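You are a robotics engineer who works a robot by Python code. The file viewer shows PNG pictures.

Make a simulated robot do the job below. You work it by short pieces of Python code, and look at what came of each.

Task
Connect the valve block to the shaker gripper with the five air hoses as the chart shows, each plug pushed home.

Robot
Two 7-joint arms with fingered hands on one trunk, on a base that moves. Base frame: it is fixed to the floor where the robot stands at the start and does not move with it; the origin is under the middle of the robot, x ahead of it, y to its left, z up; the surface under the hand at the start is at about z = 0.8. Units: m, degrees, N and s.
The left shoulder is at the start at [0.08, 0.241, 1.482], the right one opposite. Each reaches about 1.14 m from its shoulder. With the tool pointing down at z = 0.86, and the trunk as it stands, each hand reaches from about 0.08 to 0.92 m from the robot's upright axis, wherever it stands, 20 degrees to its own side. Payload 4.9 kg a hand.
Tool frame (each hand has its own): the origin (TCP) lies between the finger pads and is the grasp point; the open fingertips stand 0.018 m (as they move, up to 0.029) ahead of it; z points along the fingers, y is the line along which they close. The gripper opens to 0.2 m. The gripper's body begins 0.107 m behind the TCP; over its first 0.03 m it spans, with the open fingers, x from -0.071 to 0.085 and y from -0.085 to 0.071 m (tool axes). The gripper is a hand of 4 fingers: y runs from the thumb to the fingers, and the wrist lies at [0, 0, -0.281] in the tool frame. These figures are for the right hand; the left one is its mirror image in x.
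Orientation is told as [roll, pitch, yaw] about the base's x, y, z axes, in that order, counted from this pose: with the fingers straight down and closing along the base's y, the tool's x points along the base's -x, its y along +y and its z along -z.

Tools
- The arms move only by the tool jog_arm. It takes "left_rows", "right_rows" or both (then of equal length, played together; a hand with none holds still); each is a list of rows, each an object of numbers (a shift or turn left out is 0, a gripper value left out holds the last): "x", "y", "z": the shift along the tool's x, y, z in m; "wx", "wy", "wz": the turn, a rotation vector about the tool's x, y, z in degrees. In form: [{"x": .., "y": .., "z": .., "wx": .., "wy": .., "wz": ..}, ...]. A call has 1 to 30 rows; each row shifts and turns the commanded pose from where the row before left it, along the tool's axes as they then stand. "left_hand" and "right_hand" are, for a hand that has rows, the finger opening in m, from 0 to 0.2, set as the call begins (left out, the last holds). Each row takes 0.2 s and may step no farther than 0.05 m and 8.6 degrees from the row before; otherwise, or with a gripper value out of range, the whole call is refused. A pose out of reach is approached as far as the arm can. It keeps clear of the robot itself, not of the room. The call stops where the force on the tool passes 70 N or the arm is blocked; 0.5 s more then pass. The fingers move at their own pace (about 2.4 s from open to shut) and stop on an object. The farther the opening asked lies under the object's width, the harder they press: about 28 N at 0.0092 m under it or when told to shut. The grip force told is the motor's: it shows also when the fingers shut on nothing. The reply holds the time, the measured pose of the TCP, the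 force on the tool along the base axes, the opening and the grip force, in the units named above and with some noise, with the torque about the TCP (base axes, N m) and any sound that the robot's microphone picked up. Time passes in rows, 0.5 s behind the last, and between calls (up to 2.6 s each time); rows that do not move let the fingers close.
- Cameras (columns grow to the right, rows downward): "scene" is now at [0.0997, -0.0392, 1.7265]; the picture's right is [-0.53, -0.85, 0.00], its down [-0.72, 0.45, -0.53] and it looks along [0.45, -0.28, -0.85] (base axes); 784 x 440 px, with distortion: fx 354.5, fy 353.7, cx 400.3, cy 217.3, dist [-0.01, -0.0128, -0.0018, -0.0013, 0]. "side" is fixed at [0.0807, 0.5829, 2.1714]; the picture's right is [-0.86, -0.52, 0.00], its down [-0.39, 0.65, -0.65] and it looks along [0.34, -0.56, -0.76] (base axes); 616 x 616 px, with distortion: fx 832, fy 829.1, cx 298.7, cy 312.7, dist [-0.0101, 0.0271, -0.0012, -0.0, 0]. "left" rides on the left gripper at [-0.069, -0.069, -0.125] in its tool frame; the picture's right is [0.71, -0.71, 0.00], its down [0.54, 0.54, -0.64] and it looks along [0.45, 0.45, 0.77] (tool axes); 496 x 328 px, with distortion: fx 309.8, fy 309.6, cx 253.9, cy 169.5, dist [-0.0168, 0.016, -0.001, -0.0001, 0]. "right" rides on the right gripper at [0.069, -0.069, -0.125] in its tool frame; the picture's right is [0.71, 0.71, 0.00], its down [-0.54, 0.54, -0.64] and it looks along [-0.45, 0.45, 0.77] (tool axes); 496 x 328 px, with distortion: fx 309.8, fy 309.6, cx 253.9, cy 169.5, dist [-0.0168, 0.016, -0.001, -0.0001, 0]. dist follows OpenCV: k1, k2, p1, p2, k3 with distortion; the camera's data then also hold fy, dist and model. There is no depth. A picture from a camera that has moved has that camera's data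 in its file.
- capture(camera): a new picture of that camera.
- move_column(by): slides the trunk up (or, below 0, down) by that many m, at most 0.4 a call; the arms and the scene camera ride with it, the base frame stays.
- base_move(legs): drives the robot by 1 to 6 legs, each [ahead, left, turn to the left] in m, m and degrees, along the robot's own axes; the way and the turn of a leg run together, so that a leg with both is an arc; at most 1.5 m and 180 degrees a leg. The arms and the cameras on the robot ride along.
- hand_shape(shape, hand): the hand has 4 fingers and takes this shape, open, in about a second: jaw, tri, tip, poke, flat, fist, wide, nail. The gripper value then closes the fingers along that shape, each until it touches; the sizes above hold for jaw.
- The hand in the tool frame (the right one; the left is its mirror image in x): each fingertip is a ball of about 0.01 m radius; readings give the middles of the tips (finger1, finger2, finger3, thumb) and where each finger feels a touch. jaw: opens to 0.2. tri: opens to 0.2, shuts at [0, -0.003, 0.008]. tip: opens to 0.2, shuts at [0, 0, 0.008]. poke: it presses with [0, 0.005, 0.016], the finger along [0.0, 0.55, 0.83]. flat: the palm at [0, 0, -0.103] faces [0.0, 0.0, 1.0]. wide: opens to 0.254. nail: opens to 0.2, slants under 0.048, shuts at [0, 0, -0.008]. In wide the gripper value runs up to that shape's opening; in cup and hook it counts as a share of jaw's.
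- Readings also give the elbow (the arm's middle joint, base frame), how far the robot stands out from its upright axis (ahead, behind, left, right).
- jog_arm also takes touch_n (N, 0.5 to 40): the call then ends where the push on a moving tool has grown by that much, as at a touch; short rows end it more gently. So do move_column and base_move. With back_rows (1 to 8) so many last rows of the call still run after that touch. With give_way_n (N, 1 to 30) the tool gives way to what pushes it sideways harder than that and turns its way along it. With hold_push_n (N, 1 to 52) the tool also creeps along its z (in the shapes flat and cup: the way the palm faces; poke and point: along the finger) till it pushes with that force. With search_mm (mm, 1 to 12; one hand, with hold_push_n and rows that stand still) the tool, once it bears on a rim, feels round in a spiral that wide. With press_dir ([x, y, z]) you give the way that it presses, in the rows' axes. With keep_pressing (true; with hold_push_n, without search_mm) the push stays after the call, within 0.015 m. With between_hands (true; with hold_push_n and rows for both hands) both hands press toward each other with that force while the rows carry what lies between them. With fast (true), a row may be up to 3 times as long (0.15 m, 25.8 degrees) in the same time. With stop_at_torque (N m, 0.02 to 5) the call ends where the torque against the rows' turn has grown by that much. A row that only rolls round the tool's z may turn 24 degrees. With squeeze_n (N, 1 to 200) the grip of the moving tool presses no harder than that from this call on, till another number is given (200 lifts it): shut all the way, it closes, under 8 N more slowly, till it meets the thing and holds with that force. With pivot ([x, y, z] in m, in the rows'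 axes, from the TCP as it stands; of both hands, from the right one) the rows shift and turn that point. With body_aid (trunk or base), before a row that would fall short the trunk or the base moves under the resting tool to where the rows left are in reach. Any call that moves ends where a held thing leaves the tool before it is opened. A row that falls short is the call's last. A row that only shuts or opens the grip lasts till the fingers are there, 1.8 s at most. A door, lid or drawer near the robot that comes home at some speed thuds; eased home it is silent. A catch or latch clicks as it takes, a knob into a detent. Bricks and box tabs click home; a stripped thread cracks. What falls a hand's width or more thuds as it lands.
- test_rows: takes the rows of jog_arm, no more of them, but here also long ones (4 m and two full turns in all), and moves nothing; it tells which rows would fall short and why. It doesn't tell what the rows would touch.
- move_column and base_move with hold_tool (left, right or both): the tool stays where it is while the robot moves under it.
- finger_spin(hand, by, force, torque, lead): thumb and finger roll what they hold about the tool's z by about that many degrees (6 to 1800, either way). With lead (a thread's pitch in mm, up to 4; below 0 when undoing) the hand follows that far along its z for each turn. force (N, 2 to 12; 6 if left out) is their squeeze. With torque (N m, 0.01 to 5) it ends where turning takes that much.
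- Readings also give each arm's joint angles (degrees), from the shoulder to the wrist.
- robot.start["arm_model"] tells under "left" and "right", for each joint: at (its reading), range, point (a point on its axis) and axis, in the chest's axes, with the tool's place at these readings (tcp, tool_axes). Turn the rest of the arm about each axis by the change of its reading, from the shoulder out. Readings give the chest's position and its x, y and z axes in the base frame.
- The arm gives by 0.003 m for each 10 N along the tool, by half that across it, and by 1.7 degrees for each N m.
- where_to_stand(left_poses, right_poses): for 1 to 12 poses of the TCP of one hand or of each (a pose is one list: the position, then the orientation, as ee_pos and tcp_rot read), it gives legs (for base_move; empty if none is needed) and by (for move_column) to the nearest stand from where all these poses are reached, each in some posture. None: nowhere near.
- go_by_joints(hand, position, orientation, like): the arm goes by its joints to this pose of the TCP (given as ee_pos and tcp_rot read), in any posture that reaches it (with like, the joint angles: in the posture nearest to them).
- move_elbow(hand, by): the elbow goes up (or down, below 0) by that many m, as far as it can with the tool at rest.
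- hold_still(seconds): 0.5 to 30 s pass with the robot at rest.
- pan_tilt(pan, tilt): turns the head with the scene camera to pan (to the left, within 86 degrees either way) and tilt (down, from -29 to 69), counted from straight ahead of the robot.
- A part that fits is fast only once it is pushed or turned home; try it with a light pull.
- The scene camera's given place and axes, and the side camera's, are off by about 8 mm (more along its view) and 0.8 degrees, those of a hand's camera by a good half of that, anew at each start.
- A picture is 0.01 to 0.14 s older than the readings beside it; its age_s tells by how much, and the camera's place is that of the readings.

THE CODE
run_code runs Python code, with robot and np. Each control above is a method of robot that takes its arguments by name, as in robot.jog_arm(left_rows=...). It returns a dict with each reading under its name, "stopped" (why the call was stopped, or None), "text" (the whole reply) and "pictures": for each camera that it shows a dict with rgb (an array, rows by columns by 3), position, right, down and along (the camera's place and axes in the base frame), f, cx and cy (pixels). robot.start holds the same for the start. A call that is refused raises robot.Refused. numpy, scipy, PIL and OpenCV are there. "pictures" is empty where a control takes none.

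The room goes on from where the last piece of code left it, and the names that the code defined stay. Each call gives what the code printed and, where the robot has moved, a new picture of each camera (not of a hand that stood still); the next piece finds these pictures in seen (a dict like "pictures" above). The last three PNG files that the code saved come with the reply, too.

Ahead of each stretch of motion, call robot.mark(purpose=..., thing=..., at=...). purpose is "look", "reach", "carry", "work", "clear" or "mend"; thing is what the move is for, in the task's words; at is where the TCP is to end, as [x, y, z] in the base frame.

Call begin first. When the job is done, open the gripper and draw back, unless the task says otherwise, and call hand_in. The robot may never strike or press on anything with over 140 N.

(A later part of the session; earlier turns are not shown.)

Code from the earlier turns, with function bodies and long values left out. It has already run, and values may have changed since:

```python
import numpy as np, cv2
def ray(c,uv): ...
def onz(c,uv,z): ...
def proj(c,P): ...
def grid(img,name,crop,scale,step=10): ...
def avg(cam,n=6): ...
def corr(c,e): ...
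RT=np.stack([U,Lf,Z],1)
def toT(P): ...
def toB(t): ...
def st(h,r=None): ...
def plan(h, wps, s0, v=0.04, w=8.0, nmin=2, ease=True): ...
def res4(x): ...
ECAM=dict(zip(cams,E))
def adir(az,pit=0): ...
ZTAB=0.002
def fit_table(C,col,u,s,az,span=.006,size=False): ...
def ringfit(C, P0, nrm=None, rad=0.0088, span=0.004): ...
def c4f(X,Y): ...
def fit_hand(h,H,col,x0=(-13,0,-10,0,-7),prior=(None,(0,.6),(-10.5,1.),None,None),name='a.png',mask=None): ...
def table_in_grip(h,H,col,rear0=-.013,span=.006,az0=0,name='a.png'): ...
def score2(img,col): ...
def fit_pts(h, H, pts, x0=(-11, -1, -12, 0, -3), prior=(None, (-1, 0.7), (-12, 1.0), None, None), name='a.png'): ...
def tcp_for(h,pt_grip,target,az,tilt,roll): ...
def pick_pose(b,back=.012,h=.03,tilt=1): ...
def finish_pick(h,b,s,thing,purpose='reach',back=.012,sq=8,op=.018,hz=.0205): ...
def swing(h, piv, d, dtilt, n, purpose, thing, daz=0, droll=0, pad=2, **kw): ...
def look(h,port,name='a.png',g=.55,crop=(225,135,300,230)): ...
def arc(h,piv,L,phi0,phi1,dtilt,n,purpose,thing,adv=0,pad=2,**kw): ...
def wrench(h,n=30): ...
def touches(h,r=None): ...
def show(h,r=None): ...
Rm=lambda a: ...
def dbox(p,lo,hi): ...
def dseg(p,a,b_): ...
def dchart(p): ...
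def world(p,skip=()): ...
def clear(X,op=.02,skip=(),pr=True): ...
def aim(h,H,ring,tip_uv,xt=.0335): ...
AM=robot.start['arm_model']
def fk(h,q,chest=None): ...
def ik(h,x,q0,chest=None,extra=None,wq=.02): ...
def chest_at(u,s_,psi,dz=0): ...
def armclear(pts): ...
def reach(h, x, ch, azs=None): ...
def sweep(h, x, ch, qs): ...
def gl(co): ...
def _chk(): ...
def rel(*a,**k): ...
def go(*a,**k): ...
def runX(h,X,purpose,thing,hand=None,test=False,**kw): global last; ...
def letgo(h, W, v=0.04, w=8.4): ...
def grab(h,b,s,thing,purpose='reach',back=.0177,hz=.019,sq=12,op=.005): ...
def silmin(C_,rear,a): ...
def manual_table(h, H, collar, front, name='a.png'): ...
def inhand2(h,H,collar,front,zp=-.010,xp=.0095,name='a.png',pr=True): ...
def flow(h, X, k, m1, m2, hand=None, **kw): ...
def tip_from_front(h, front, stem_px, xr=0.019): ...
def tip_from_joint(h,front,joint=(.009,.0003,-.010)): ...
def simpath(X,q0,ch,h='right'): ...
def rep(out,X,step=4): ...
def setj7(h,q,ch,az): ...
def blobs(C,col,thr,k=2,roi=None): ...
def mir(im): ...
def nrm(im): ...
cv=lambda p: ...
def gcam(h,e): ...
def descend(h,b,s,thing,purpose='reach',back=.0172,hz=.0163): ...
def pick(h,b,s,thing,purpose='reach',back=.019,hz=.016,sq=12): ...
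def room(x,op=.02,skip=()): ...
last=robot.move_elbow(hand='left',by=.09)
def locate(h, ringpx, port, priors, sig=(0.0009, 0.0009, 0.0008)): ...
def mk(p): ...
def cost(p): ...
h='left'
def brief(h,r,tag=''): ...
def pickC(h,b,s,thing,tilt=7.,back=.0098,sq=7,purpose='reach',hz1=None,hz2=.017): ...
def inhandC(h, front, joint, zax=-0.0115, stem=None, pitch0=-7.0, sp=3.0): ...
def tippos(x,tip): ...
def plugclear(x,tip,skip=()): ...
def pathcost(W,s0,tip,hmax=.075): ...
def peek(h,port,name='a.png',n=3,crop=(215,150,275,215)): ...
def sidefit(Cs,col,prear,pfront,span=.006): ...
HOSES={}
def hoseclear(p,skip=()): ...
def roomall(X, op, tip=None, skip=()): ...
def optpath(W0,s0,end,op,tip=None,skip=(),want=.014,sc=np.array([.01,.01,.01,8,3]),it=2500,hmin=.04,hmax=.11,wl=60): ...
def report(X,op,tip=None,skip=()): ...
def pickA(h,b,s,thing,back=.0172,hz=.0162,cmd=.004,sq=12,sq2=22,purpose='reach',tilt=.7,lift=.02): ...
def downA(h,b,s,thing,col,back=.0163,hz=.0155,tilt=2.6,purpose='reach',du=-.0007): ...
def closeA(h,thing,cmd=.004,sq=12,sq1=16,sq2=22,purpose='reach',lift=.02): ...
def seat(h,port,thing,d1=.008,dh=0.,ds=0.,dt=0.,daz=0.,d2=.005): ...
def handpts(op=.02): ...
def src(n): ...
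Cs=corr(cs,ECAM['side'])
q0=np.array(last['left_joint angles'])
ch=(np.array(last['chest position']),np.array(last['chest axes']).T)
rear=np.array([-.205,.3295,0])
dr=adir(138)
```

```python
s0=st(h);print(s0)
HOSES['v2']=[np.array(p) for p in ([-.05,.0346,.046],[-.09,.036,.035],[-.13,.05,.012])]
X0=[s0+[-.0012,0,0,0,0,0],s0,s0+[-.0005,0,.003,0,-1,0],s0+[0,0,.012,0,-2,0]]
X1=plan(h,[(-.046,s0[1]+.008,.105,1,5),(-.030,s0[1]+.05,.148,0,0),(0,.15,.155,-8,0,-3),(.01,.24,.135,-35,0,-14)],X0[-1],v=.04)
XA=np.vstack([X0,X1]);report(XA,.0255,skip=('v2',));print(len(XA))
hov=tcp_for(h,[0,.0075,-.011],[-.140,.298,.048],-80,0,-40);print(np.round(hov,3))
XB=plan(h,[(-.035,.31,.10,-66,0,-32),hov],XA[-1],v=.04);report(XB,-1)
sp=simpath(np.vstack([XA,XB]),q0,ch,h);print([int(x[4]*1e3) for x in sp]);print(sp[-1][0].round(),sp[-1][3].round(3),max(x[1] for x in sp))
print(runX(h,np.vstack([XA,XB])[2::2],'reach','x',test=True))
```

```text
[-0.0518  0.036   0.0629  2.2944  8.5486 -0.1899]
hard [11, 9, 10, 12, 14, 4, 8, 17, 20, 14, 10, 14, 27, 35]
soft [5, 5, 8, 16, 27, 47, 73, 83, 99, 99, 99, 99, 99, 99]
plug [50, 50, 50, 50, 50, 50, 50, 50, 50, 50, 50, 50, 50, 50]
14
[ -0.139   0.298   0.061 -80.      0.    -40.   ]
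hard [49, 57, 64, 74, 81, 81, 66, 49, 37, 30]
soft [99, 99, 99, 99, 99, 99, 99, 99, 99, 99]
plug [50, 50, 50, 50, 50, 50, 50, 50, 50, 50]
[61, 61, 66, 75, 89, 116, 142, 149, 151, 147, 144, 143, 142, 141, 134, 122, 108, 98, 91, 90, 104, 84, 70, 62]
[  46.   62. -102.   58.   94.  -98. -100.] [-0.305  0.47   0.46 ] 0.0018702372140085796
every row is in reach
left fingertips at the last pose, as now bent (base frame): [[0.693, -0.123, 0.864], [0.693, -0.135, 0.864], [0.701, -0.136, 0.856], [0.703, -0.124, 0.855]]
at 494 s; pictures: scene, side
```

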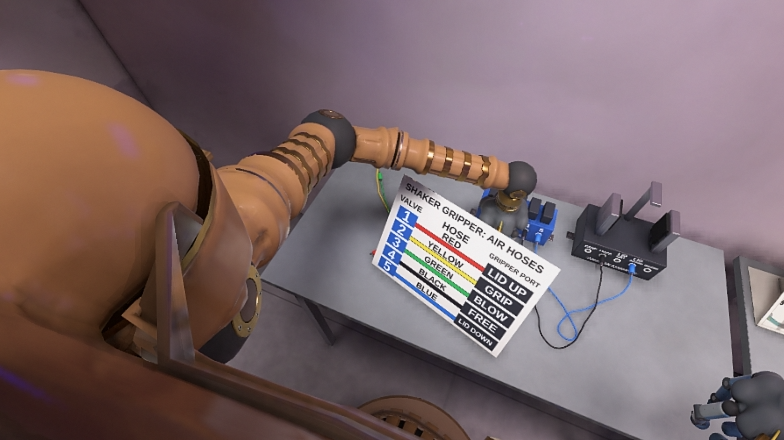

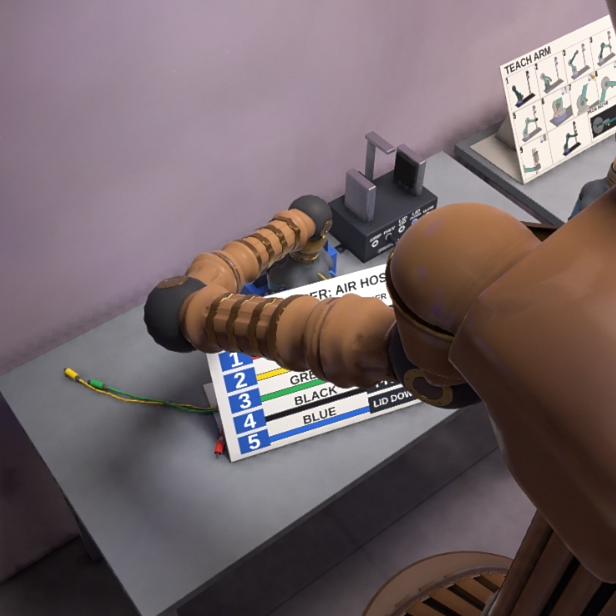

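```python
for i in range(3,13):
    print(i,XA[i].round(3),end=' ');clear(XA[i],.0255,skip=('v2',))
X1=plan(h,[(-.052,s0[1]+.006,.105,1,4),(-.030,s0[1]+.045,.148,0,0),(.008,.14,.155,-5,0,-2),(.025,.23,.14,-30,0,-12)],X0[-1],v=.04)
XA=np.vstack([X0,X1]);report(XA,.0255,skip=('v2',))
```

```text
3 [-0.052  0.036  0.075  2.294  6.549 -0.19 ] {'valve': (np.float64(12.0), 'FRmiddle', 0), 'chart': (np.float64(25.5), 'cam', 0), 'v1': (np.float64(17.8), 'FLdistal', 0), 'v3': (np.float64(19.7), 'FRdistal', 0)}
4 [-0.049  0.039  0.09   1.576  5.888 -0.068] {'valve': (np.float64(15.1), 'FRdistal', 0), 'chart': (np.float64(19.7), 'cam', 0), 'v1': (np.float64(26.7), 'FLdistal', 0), 'v3': (np.float64(31.5), 'FRdistal', 0)}
5 [-0.043  0.051  0.118  0.712  3.7    0.   ] {'valve': (np.float64(18.6), 'FRmiddle', 0), 'chart': (np.float64(10.0), 'cam', 0)}
6 [-0.033  0.078  0.145  0.225  0.249  0.   ] {'valve': (np.float64(24.0), 'FRdistal', 0), 'chart': (np.float64(14.4), 'cam', 0)}
7 [-0.016  0.113  0.152 -2.39   0.    -0.783] {'valve': (np.float64(18.1), 'FRdistal', 0), 'chart': (np.float64(22.5), 'cam', 0)}
8 [-0.     0.149  0.155 -7.826  0.    -2.933] {'valve': (np.float64(36.8), 'FRdistal', 0), 'chart': (np.float64(25.8), 'cam', 0)}
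9 [  0.005   0.184   0.153 -15.156   0.     -5.824] {'chart': (np.float64(20.1), 'cam', 0)}
10 [  0.008   0.21    0.148 -22.48    0.     -8.805] {'chart': (np.float64(16.2), 'cam', 0)}
11 [  0.01    0.227   0.142 -28.744   0.    -11.393] {'chart': (np.float64(19.9), 'cam', 0)}
12 [  0.01    0.236   0.138 -32.915   0.    -13.13 ] {'chart': (np.float64(33.3), 'cam', 0)}
hard [11, 9, 10, 12, 12, -1, 8, 16, 27, 27, 24, 23, 27, 32]
soft [5, 5, 8, 16, 28, 49, 73, 81, 93, 99, 99, 99, 99, 99]
plug [50, 50, 50, 50, 50, 50, 50, 50, 50, 50, 50, 50, 50, 50]
at 494 s; pictures: none, as the robot has not moved
```

```python
X1=plan(h,[(-.042,s0[1]+.002,.105,4,2),(-.018,s0[1]+.028,.152,5,0),(.012,.14,.158,-3,0,-2),(.025,.23,.14,-30,0,-12)],X0[-1],v=.04)
XA=np.vstack([X0,X1]);XA[0]=s0;report(XA,.0255,skip=('v2',))
XB=plan(h,[(-.03,.31,.10,-66,0,-32),hov],XA[-1],v=.04);report(XB,-1)
```

```text
hard [9, 9, 10, 12, 11, 10, 17, 16, 19, 33, 28, 24, 23, 28, 32]
soft [5, 5, 8, 16, 26, 46, 73, 83, 88, 99, 99, 99, 99, 99, 99]
plug [50, 50, 50, 50, 50, 50, 50, 50, 50, 50, 50, 50, 50, 50, 50]
hard [42, 64, 70, 76, 82, 84, 82, 66, 49, 37, 30]
soft [99, 99, 99, 99, 99, 99, 99, 99, 99, 99, 99]
plug [50, 50, 50, 50, 50, 50, 50, 50, 50, 50, 50]
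at 494 s; pictures: none, as the robot has not moved
```

```python
off=np.array([.0035,0,0,0,0,0])
r=runX(h,XA+off,'clear','yellow hose',hand=.0255)
if not r['stopped']:
    s1=st(h);XB=plan(h,[(-.03,.31,.10,-66,0,-32),hov],s1,v=.04)
    r=runX(h,XB,'reach','red hose',hand=0.,squeeze_n=12)
    print(st(h).round(4),r[h+'_joint angles'],toT(r[h+'_elbow']).round(3))
    Hl,_=avg(h,4);grid(Hl['rgb'],'a.png',(0,0,496,328),3,step=50)
```

```text
left T [  0.0264   0.2275   0.1393 -30.1901  -0.4208 -12.2076] F(T) [-0.4 -0.7 -1.1]  M [ 0.03 -0.03 -0.03] open 0.0257 grip 0.1
  j [46.6, 69.0, -96.4, 71.9, 83.9, -76.8, -40.4] elbow [-0.286  0.492  0.517] stopped None t 497.5 
  tips [[-15.3, -16.9, -8.4], [15.9, -16.3, -8.0], [16.4, 16.0, -8.8], [-15.8, 16.0, -7.5]]
  touch [None, None, None, None]
left T [ -0.1395   0.2983   0.0615 -79.8363   0.0076 -39.7897] F(T) [ 0.4 -0.1 -0.1]  M [-0.01 -0.03 -0.04] open 0.0001 grip 12.4
  j [46.4, 61.3, -101.9, 58.8, 93.7, -98.3, -99.5] elbow [-0.312  0.475  0.457] stopped None t 500.8 
  tips [[-7.4, -8.1, -9.0], [6.9, -6.6, -8.3], [7.6, 8.1, -9.6], [-6.5, 6.2, -9.6]]
  touch [None, None, None, None]
[ -0.1395   0.2983   0.0615 -79.8363   0.0076 -39.7897] [46.4, 61.3, -101.9, 58.8, 93.7, -98.3, -99.5] [-0.312  0.475  0.457]
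at 501 s; pictures: scene, left, side, a.png
```

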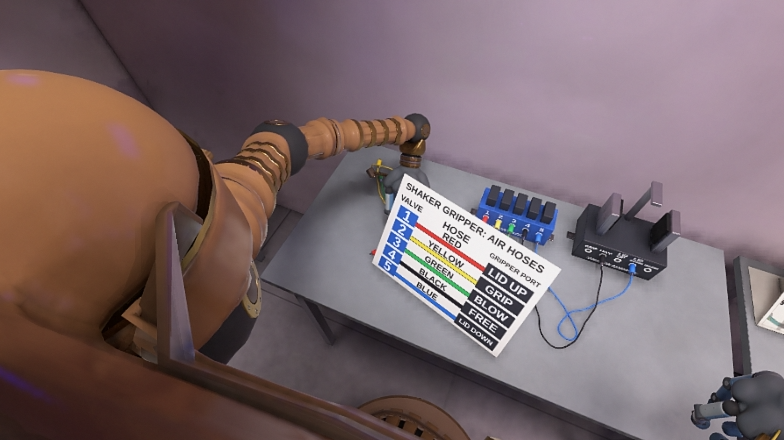

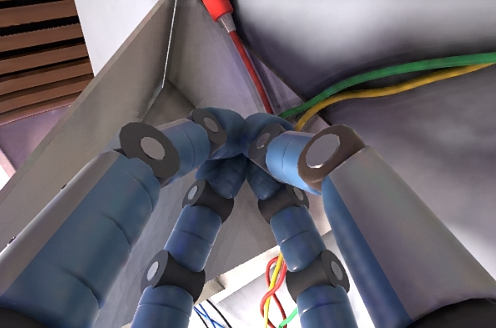

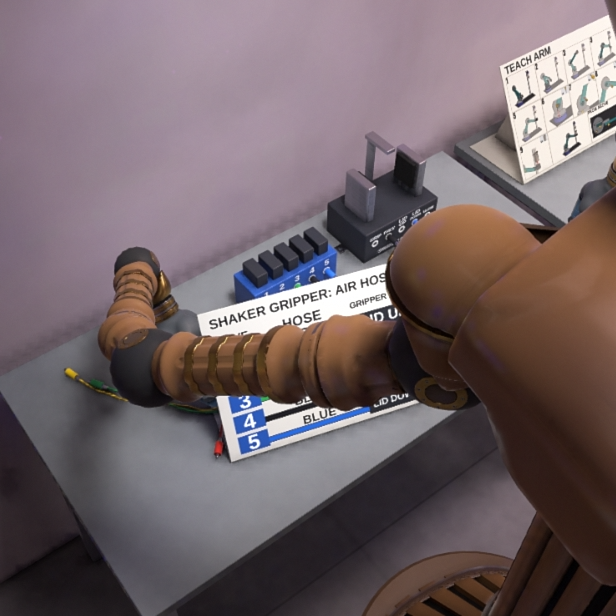

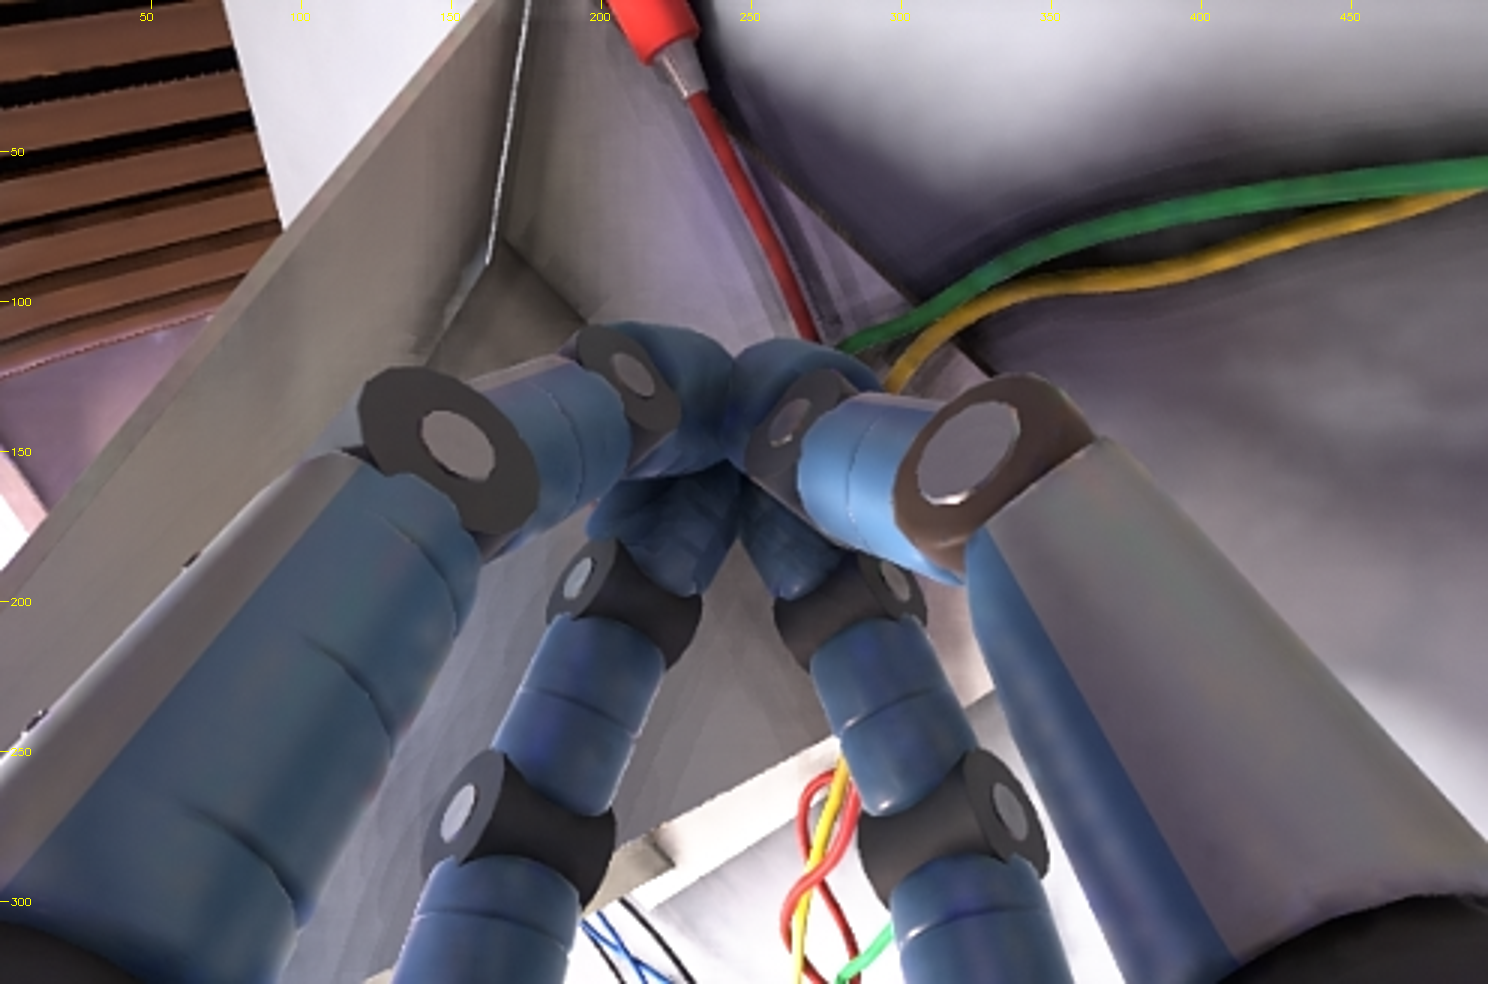

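```python
CL=corr(Hl,ECAM[h])
for nm,pts,z in (('red',[(222,18),(231,32),(240,50),(253,75),(264,100),(269,112)],.008),('green',[(281,115),(305,105),(340,83),(400,65),(490,57)],.007),('yellow',[(298,128),(320,105),(350,95),(400,87),(480,65)],.007),('plate edge',[(238,38),(280,77),(305,100),(330,124)],.005),('corner',[(162,87),(175,2),(167,80),(195,107)],.005)):
    print(nm,[toT(onz(CL,p,.8+z))[:2].round(4).tolist() for p in pts])
print(ZTAB)
```

```text
red [[-0.2083, 0.3332], [-0.2001, 0.3276], [-0.1915, 0.3195], [-0.1786, 0.3081], [-0.1669, 0.2955], [-0.1612, 0.2891]]
green [[-0.1525, 0.2913], [-0.1384, 0.3071], [-0.123, 0.3297], [-0.0997, 0.3506], [-0.0712, 0.3668]]
yellow [[-0.1383, 0.2894], [-0.1294, 0.3121], [-0.1155, 0.3263], [-0.095, 0.3416], [-0.0724, 0.363]]
plate edge [[-0.1965, 0.3245], [-0.1606, 0.3144], [-0.1402, 0.3088], [-0.1203, 0.3028]]
corner [[-0.2788, 0.2472], [-0.2558, 0.3267], [-0.2708, 0.2583], [-0.2355, 0.2497]]
0.002
at 501 s; pictures: none, as the robot has not moved
```

```python
LT=[0,.0072,-.0096]
s1=st(h)
e=tcp_for(h,LT,[-.180,.290,.0150],-77,0,-42)
m=tcp_for(h,LT,[-.174,.291,.029],-77,0,-42)
X=plan(h,[m,e],s1,v=.014,w=3);report(X,-1);print(len(X));clear(X,-1)
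X2=plan(h,[tcp_for(h,LT,[-.178,.32,.0145],-77,0,-42),tcp_for(h,LT,[-.176,.335,.0115],-77,0,-42),tcp_for(h,LT,[-.170,.385,.0115],-77,0,-42)],np.array(e),v=.012);report(X2,-1)
sp=simpath(np.vstack([X,X2]),last[h+'_joint angles'],(np.array(last['chest position']),np.array(last['chest axes']).T),h);print([int(x[4]*1e3) for x in sp],sp[len(X)][0].round())
```

```text
hard [25, 19, 12, 8, 7, 7, 8]
soft [99, 99, 99, 99, 99, 99, 99]
plug [50, 50, 50, 50, 50, 50, 50]
7
{'chart': (np.float64(12.6), 'RRmiddle', 4), 'table': (np.float64(2.3), 'FLdistal', 6)}
hard [9, 12, 17, 19, 21, 24, 28, 32, 36, 40, 41]
soft [99, 99, 99, 99, 99, 99, 99, 99, 99, 99, 99]
plug [50, 50, 50, 50, 50, 50, 50, 50, 50, 50, 50]
[60, 56, 51, 46, 41, 38, 37, 40, 47, 55, 63, 70, 78, 86, 94, 101, 106, 108] [  49.   58. -104.   59.   93.  -97.  -98.]
at 501 s; pictures: none, as the robot has not moved
```

```python
for t in np.linspace(0,.5,6):
    p=np.array([-.256,.338,0])*(1-t)+np.array([-.113,.296,.27])*t
    print(p.round(3),np.round(proj(CL,toB(p)),1))
# ray of two edge pixels against the model line
A=toB([-.256,.338,0]);B=toB([-.113,.296,.27])
for px in [(160,5),(95,77),(45,137),(3,190)]:
    o,d=ray(CL,px);n=np.cross(d,B-A);n/=np.linalg.norm(n);print(px,'miss mm',round((o-A)@n*1e3,1),(RT.T@n).round(2))
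```

```text
[-0.256  0.338  0.   ] [[179.9 -17.2]]
[-0.242  0.334  0.027] [[161.8   3.9]]
[-0.227  0.33   0.054] [[139.9  29.5]]
[-0.213  0.325  0.081] [[113.  61.]]
[-0.199  0.321  0.108] [[ 78.9 100.9]]
[-0.184  0.317  0.135] [[ 34.6 152.8]]
(160, 5) miss mm 0.3 [-0.62  0.65  0.43]
(95, 77) miss mm 1.3 [-0.62  0.66  0.43]
(45, 137) miss mm 0.8 [-0.62  0.66  0.43]
(3, 190) miss mm -0.1 [-0.62  0.65  0.43]
at 501 s; pictures: none, as the robot has not moved
```

```python
r=runX(h,X,'reach','red hose')
print(st(h).round(4))
Hl,_=avg(h,4);grid(Hl['rgb'],'a.png',(100,0,400,220),4,step=20)
```

```text
left T [ -0.1783   0.2904   0.0265 -77.2154   0.0641 -42.1892] F(T) [ 0.2 -0.5  0. ]  M [ 0.01 -0.02  0.02] open 0.0001 grip 12.1
  j [49.1, 57.7, -103.9, 60.0, 93.6, -96.4, -97.5] elbow [-0.332  0.481  0.437] stopped None t 502.7 
  tips [[-7.4, -8.1, -9.0], [6.9, -6.6, -8.3], [7.6, 8.1, -9.6], [-6.5, 6.2, -9.6]]
  touch [None, None, None, None]
[ -0.1783   0.2904   0.0265 -77.2154   0.0641 -42.1892]
at 503 s; pictures: scene, left, side, a.png
```

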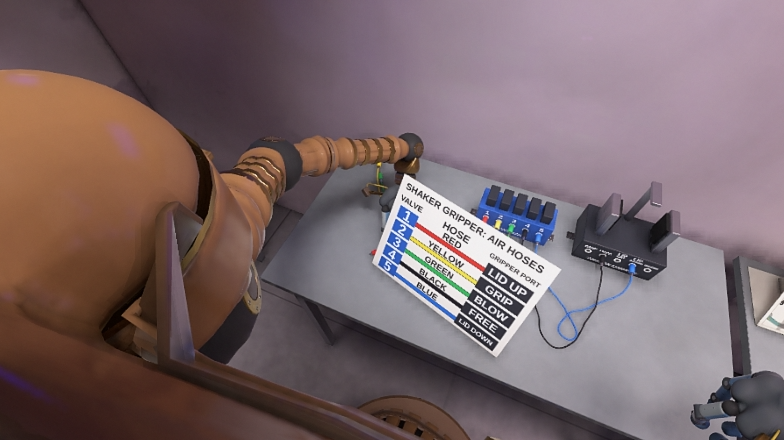

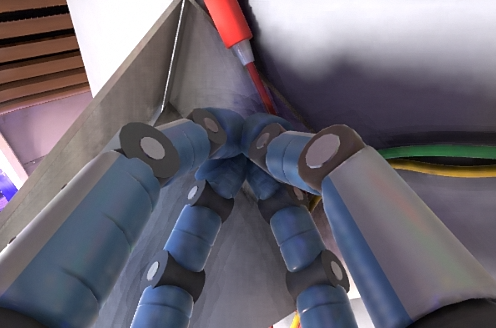

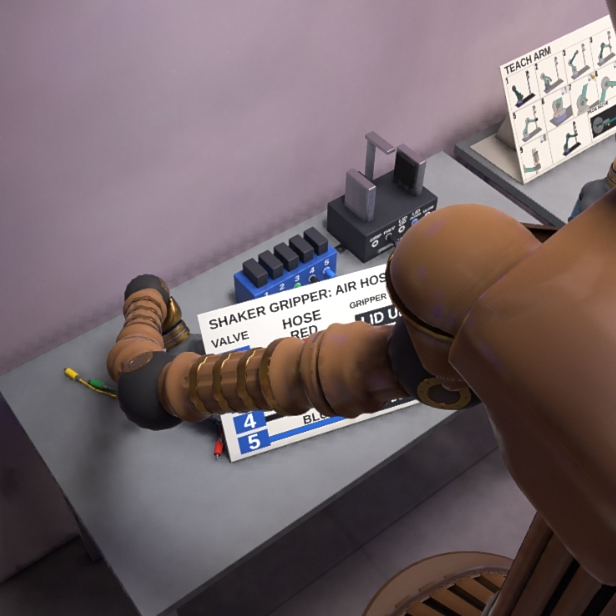

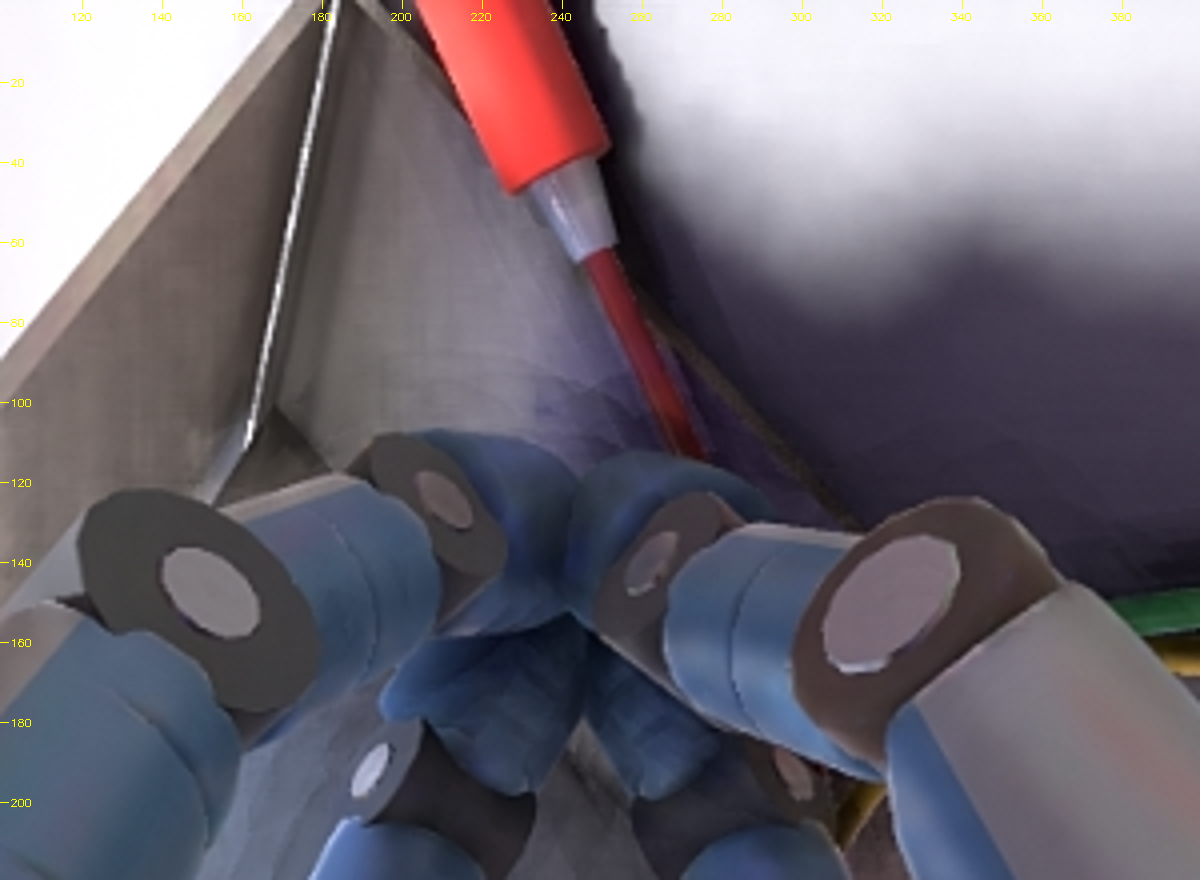

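```python
s1=st(h)
X2=plan(h,[tcp_for(h,LT,[-.180,.294,.0131],-77,0,-42),tcp_for(h,LT,[-.178,.318,.0128],-77,0,-42),tcp_for(h,LT,[-.176,.333,.0108],-77,0,-42),tcp_for(h,LT,[-.170,.378,.0108],-77,0,-42)],s1,v=.010);print(len(X2))
r=runX(h,X2,'work','red hose')
print(st(h).round(4))
Hl,_=avg(h,4);grid(Hl['rgb'],'a.png',(0,0,496,328),3,step=50)
cs,_=avg('side',4);Cs=corr(cs,ECAM['side']);grid(cs['rgb'],'b.png',(50,340,280,480),5,step=20)
```

```text
11
left T [ -0.1688   0.3775   0.0235 -77.0105   0.2    -41.8688] F(T) [ 0.2 -0.9  2.4]  M [-0.04 -0.01  0.01] open 0.0001 grip 10.7
  j [52.4, 59.4, -104.7, 53.8, 92.4, -97.9, -106.8] elbow [-0.341  0.503  0.442] stopped None t 505.6 
  tips [[-7.9, -8.3, -10.3], [6.9, -7.3, -9.9], [8.6, 6.6, -10.1], [-6.5, 6.2, -9.6]]
  touch [None, None, None, None]
[ -0.1688   0.3775   0.0235 -77.0105   0.2    -41.8688]
at 506 s; pictures: scene, left, side, a.png, b.png
```

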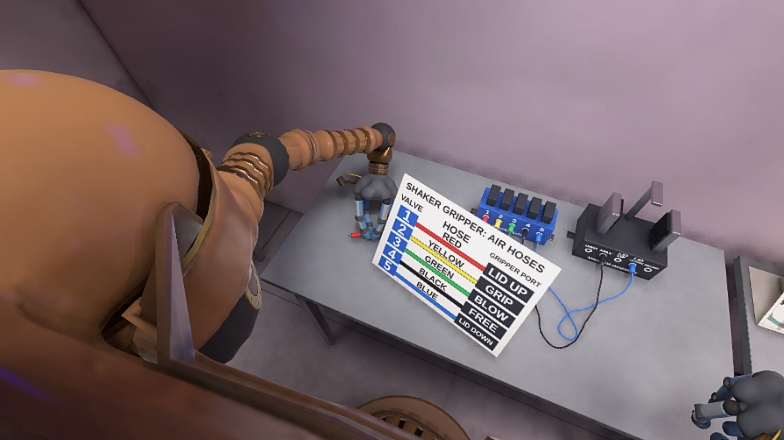

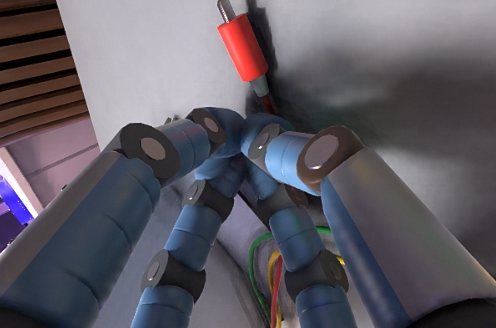

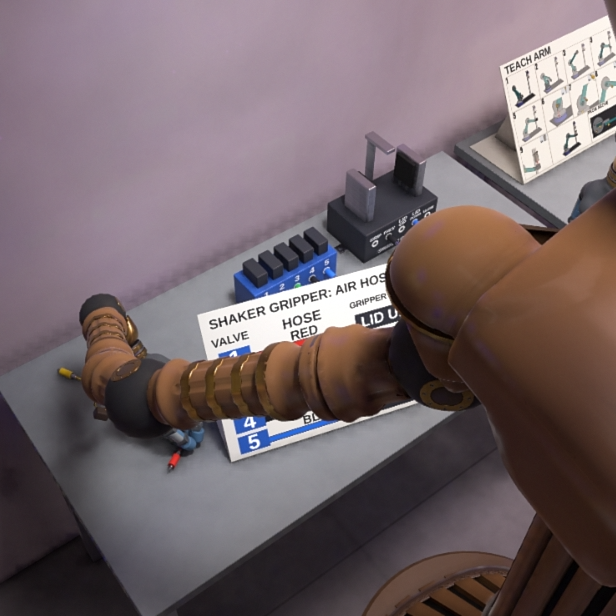

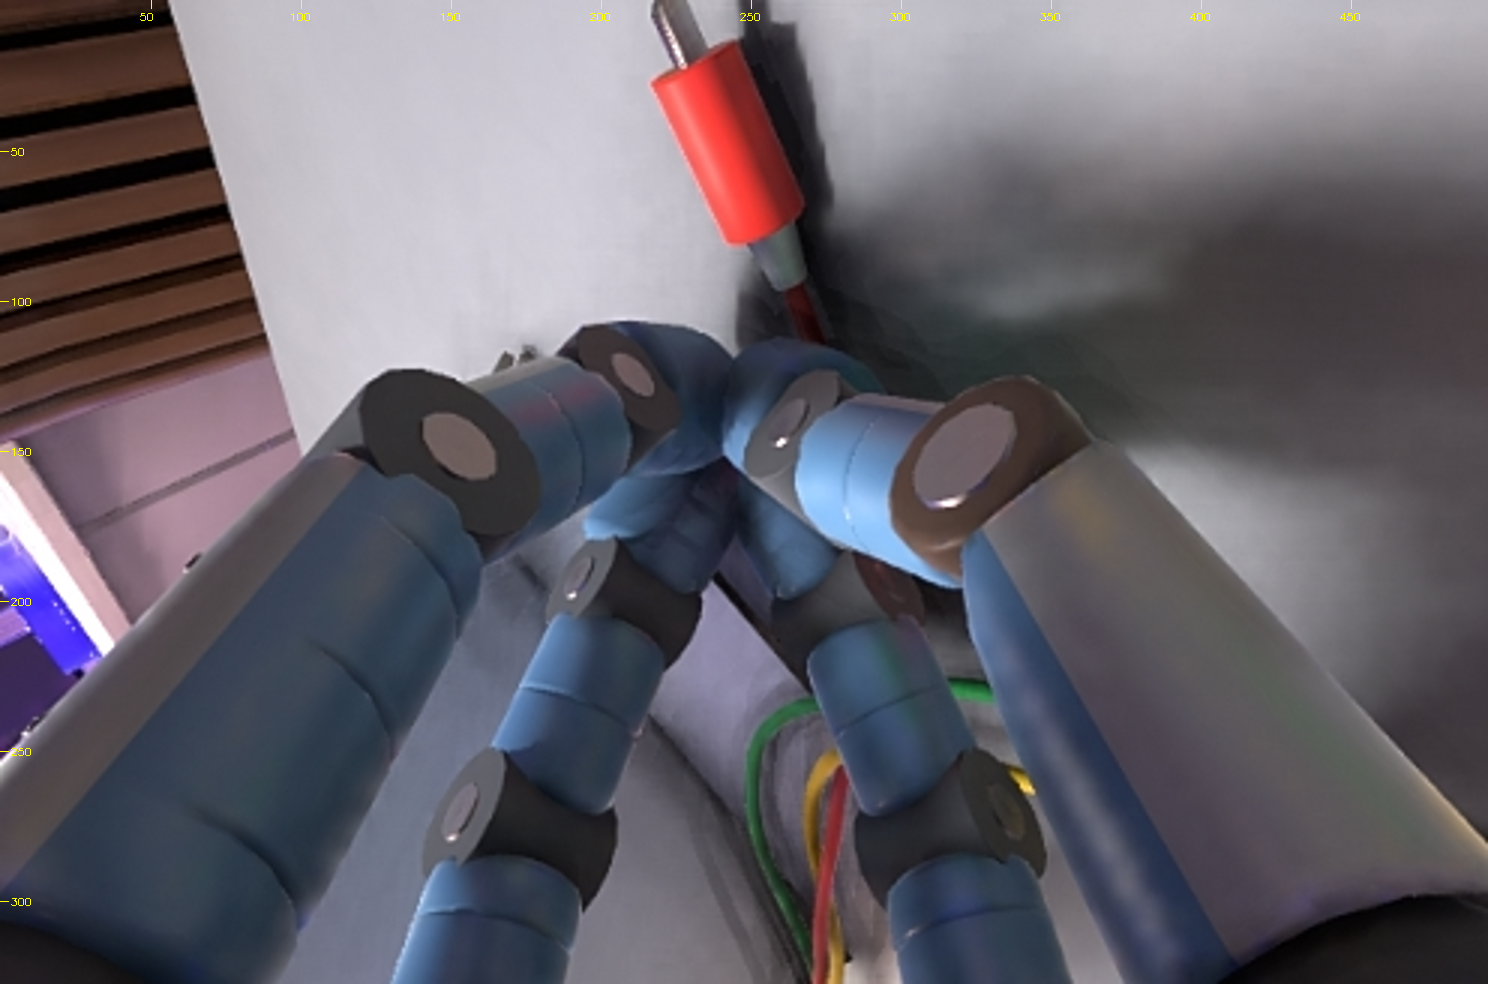

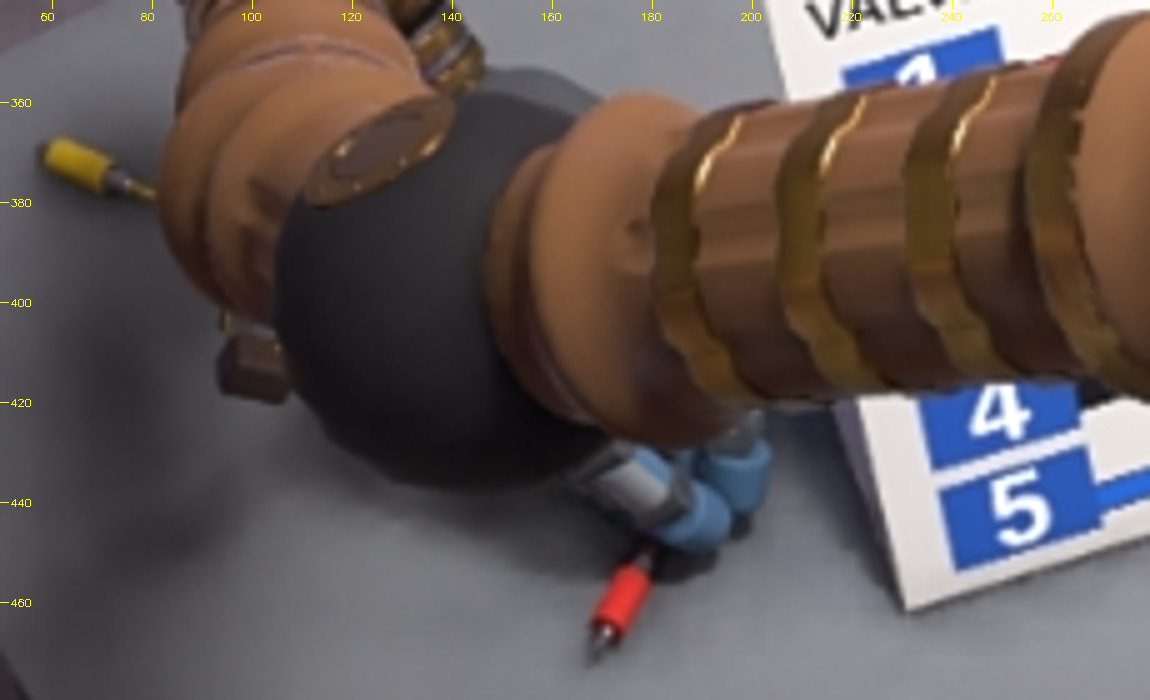

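```python
CL=corr(Hl,ECAM[h]);b=fit_table(CL,'red',-.18,.405,122,span=.012);print(b)
for u in (-.18,-.16,-.14,-.12):
    row=[]
    for s in (.40,.42,.44,.46):
        for az in (120,100):
            t=np.array([u,s,0])-adir(az)*.016
            o=clear(np.array([[t[0],t[1],.0155,az,2.6,0],[t[0],t[1],.04,az,0,0]]),.026,pr=False);row.append('%.2f/%d:%d%s'%(s,az,o['chart'][0]*1e3,o['chart'][1][:3]))
    print(u,row)
```

```text
plug rear u,s,az [-182.71  416.23  136.91] score 0.201
(np.float64(-0.18270677089706636), np.float64(0.41623420504303466), np.float64(136.9092400779441))
-0.18 ['0.40/120:-17pal', '0.40/100:-12cam', '0.42/120:2pal', '0.42/100:-16cam', '0.44/120:22pal', '0.44/100:-11cam', '0.46/120:37cam', '0.46/100:4cam']
-0.16 ['0.40/120:-8pal', '0.40/100:-12pal', '0.42/120:8pal', '0.42/100:0cam', '0.44/120:26pal', '0.44/100:0cam', '0.46/120:46pal', '0.46/100:14cam']
-0.14 ['0.40/120:0pal', '0.40/100:-6pal', '0.42/120:17pal', '0.42/100:11pal', '0.44/120:34pal', '0.44/100:17cam', '0.46/120:52pal', '0.46/100:27cam']
-0.12 ['0.40/120:13pal', '0.40/100:4pal', '0.42/120:27pal', '0.42/100:20pal', '0.44/120:44pal', '0.44/100:34cam', '0.46/120:62pal', '0.46/100:42cam']
at 506 s; pictures: none, as the robot has not moved
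```

```python
pp=[toT(onz(CL,p,.8+.009)) for p in [(263,93),(256,76),(232,21)]];print(np.round(pp,4),np.degrees(np.arctan2(*(pp[2]-pp[1])[[1,0]])))
chn=(np.array(last['chest position']),np.array(last['chest axes']).T);qn=last[h+'_joint angles']
for (u,s) in ((-.183,.416),(-.178,.44),(-.17,.44),(-.16,.44),(-.17,.45)):
    row=[]
    for az in (140,130,120):
        t=np.array([u,s,0])-adir(az)*.016
        o=clear(np.array([[t[0],t[1],.0155,az,2.6,0],[t[0],t[1],.04,az,0,0]]),.026,pr=False);row.append('%d:%d%s'%(az,o['chart'][0]*1e3,o['chart'][1][:3]))
    print(u,s,row)
t=np.array([-.17,.445,0])-adir(137)*.016
Xt=plan(h,[(-.14,.44,.06,-50,0,-15),(-.14,.45,.07,30,0,0),(t[0],t[1],.04,137,0,0)],st(h),w=8)
sp=simpath(Xt,qn,chn,h);print(sp[-1][0].round(),sp[-1][3].round(3),[int(x[4]*1e3) for x in sp]);report(Xt,.026)
print(runX(h,Xt[1::2],'reach','x',test=True))
```

```text
[[-0.1767  0.4108  0.009 ]
 [-0.1826  0.4168  0.009 ]
 [-0.2015  0.4345  0.009 ]] 136.65712097538554
-0.183 0.416 ['140:7pal', '130:1pal', '120:-1pal']
-0.178 0.44 ['140:31pal', '130:25pal', '120:22pal']
-0.17 0.44 ['140:34pal', '130:28pal', '120:24pal']
-0.16 0.44 ['140:39pal', '130:31pal', '120:26pal']
-0.17 0.45 ['140:43pal', '130:37pal', '120:33pal']
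[  90.   27.  -84.   98.   28. -100.  100.] [-0.57   0.471  0.284] [115, 131, 148, 155, 160, 161, 160, 158, 155, 151, 147, 143, 139, 137, 135, 134, 134, 133, 133, 132, 131, 129, 127, 126, 123, 121, 119, 116, 114, 112, 112]
hard [28, 35, 46, 57, 66, 70, 71, 72, 73, 74, 77, 71, 65, 60, 56, 54, 53, 53, 46, 33, 20, 10, 4, 4, 10, 19, 30, 37, 35, 34, 33]
soft [99, 99, 99, 99, 99, 99, 99, 99, 99, 99, 99, 99, 99, 99, 99, 99, 99, 99, 99, 99, 99, 99, 99, 99, 99, 99, 99, 99, 99, 99, 99]
plug [50, 50, 50, 50, 50, 50, 50, 50, 50, 50, 50, 50, 50, 50, 50, 50, 50, 50, 50, 50, 50, 50, 50, 50, 50, 50, 50, 50, 50, 50, 50]
every row is in reach
left fingertips at the last pose, as now bent (base frame): [[0.739, 0.003, 0.831], [0.732, 0.015, 0.831], [0.718, 0.011, 0.831], [0.725, -0.001, 0.832]]
at 506 s; pictures: scene, side
```

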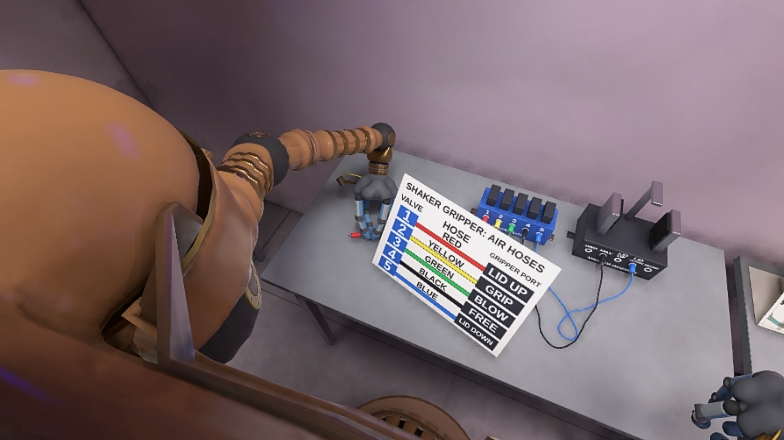

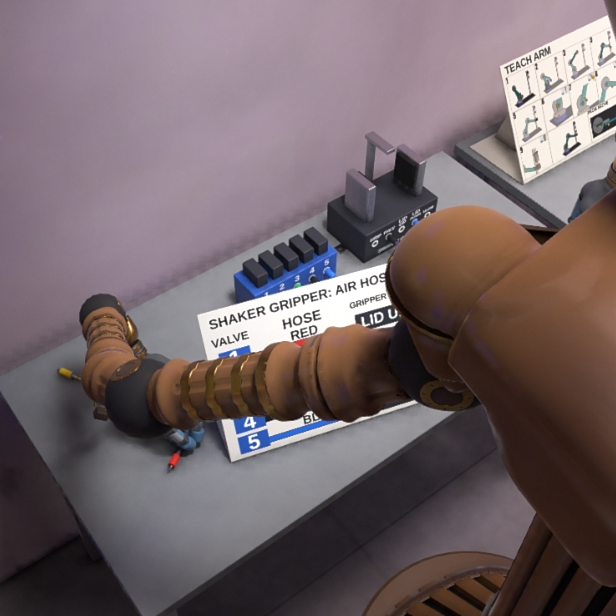

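```python
s1=st(h);e=np.array(tcp_for(h,LT,[-.172,.408,.0108],-77,0,-42));s1c=np.array(tcp_for(h,LT,[-.170,.378,.0108],-77,0,-42))
dz=s1[2]-s1c[2];print(dz)
Xd=np.array([s1+(e-s1c)*k for k in (.2,.5,.8,1)])
Xu=plan(h,[Xd[-1]+[.004,0,.014,2,0,3],(-.15,.445,.065,-45,0,-16),(-.135,.48,.075,20,0,0)],Xd[-1],v=.03,w=8.3)
X=np.vstack([Xd,Xu]);report(X,-1);print(len(X))
r=runX(h,Xd,'work','red hose')
if not r['stopped']: r=runX(h,plan(h,[st(h)+[.004,0,.014,2,0,3],(-.15,.445,.065,-45,0,-16),(-.135,.48,.075,20,0,0)],st(h),v=.03,w=8.3),'reach','red hose')
cs,_=avg('side',4);Cs=corr(cs,ECAM['side']);grid(cs['rgb'],'b.png',(50,340,280,520),5,step=20)
```

```text
0.000748069309633205
hard [40, 45, 51, 55, 53, 54, 58, 64, 70, 76, 81, 84, 88, 93, 98, 95, 91, 88, 87, 87]
soft [99, 99, 99, 99, 99, 99, 99, 99, 99, 99, 99, 99, 99, 99, 99, 99, 99, 99, 99, 99]
plug [50, 50, 50, 50, 50, 50, 50, 50, 50, 50, 50, 50, 50, 50, 50, 50, 50, 50, 50, 50]
20
left T [ -0.1702   0.4085   0.0237 -77.0105   0.2    -41.8688] F(T) [-0.4 -1.4  1.6]  M [-0.07  0.01 -0.03] open 0.0001 grip 5.9
  j [53.5, 60.0, -105.6, 51.6, 92.5, -98.0, -110.1] elbow [-0.342  0.511  0.448] stopped None t 507.0 
  tips [[-8.9, -7.9, -10.4], [6.9, -7.3, -9.9], [8.6, 6.6, -10.1], [-6.5, 6.2, -9.6]]
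  touch [None, None, None, None]
left T [-0.1332  0.4807  0.0754 20.1007 -0.2828  0.2828] F(T) [-0.6 -0.3  0.4]  M [-0.    0.01  0.03] open 0.0001 grip 11.7
  j [85.3, 59.0, -104.2, 96.3, 57.2, -81.5, 1.7] elbow [-0.511  0.628  0.44 ] stopped None t 510.7 
  tips [[-7.6, -7.1, -9.2], [6.9, -7.3, -9.9], [8.6, 6.6, -10.1], [-6.5, 6.2, -9.6]]
  touch [None, None, None, None]
at 513 s; pictures: scene, left, side, b.png
```

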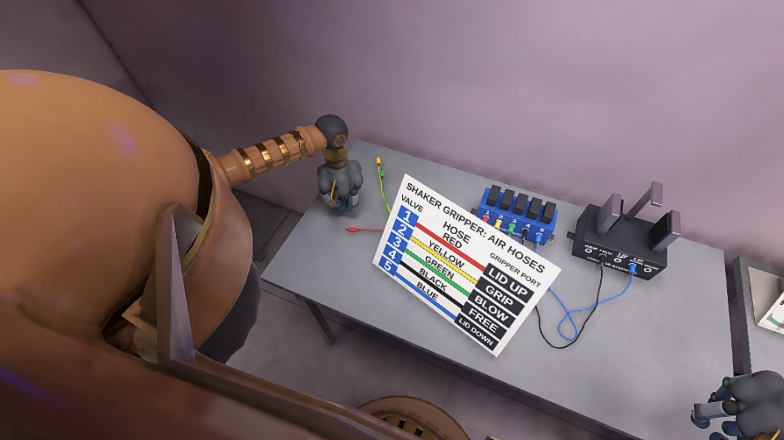

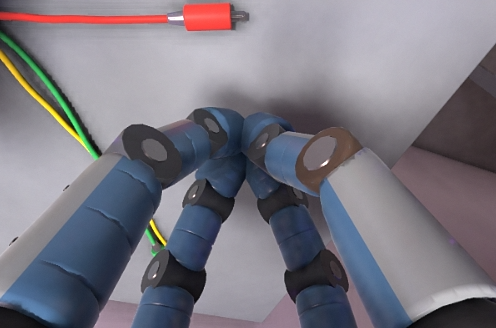

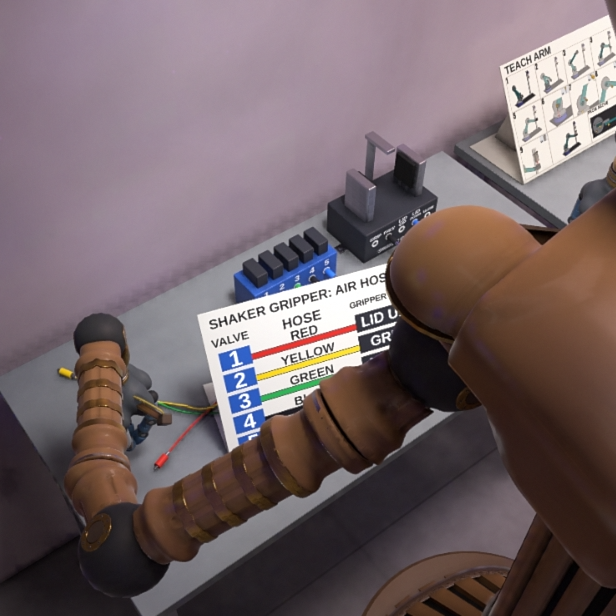

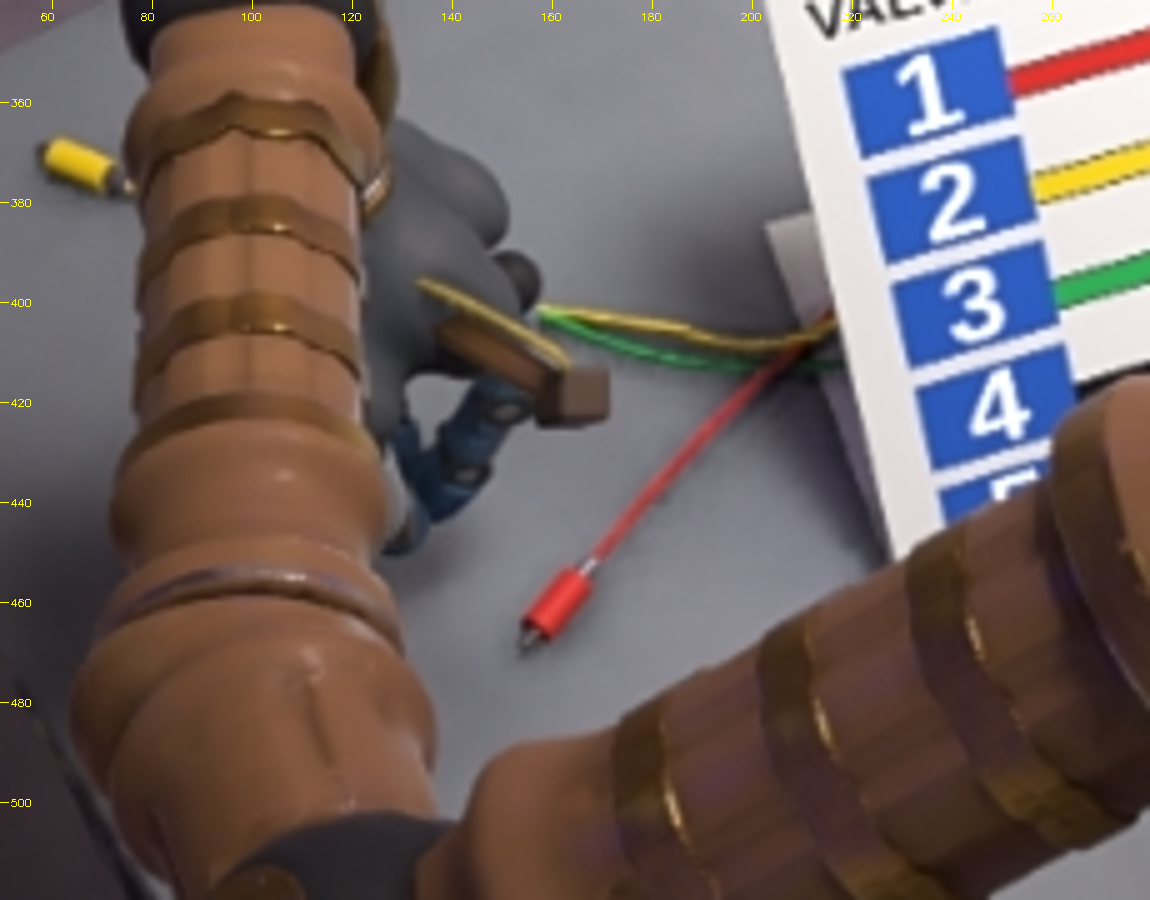

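```python
Hl,_=avg(h,4);CL=corr(Hl,ECAM[h])
pp=[toT(onz(CL,p,.8+.009)) for p in [(184,17),(231,17)]];print(np.round(pp,4))
b=fit_table(CL,'red',pp[0][0],pp[0][1],112,span=.006);print(b)
bs=sidefit(Cs,'red',(166,455),(157,465));print(bs)
for daz in (0,4,8):
    az=b[2]+daz;t=np.array([b[0],b[1],0])-adir(b[2])*.016
    for x in ([t[0],t[1],.0155,az,2.6,0],[t[0],t[1],.03,az,0,0],[t[0],t[1],.04,az,0,0]):
        o=clear(np.array(x),.026,pr=False);print(daz,x[2],round(o['chart'][0]*1e3),o['chart'][1])
```

```text
[[-0.1734  0.429   0.009 ]
 [-0.1825  0.4543  0.009 ]]
plug rear u,s,az [-173.08  429.37  111.92] score 0.297
(np.float64(-0.1730784557371612), np.float64(0.42937031761431604), np.float64(111.92457354188937))
plug rear u,s,az [-171.35  429.66  109.99] score 0.246
(np.float64(-0.17134776154217224), np.float64(0.42966224266494785), np.float64(109.98970972727315))
0 0.0155 12 palm
0 0.03 14 cam
0 0.04 9 cam
4 0.0155 12 palm
4 0.03 19 palm
4 0.04 16 cam
8 0.0155 12 palm
8 0.03 18 palm
8 0.04 19 palm
at 517 s; pictures: none, as the robot has not moved
```

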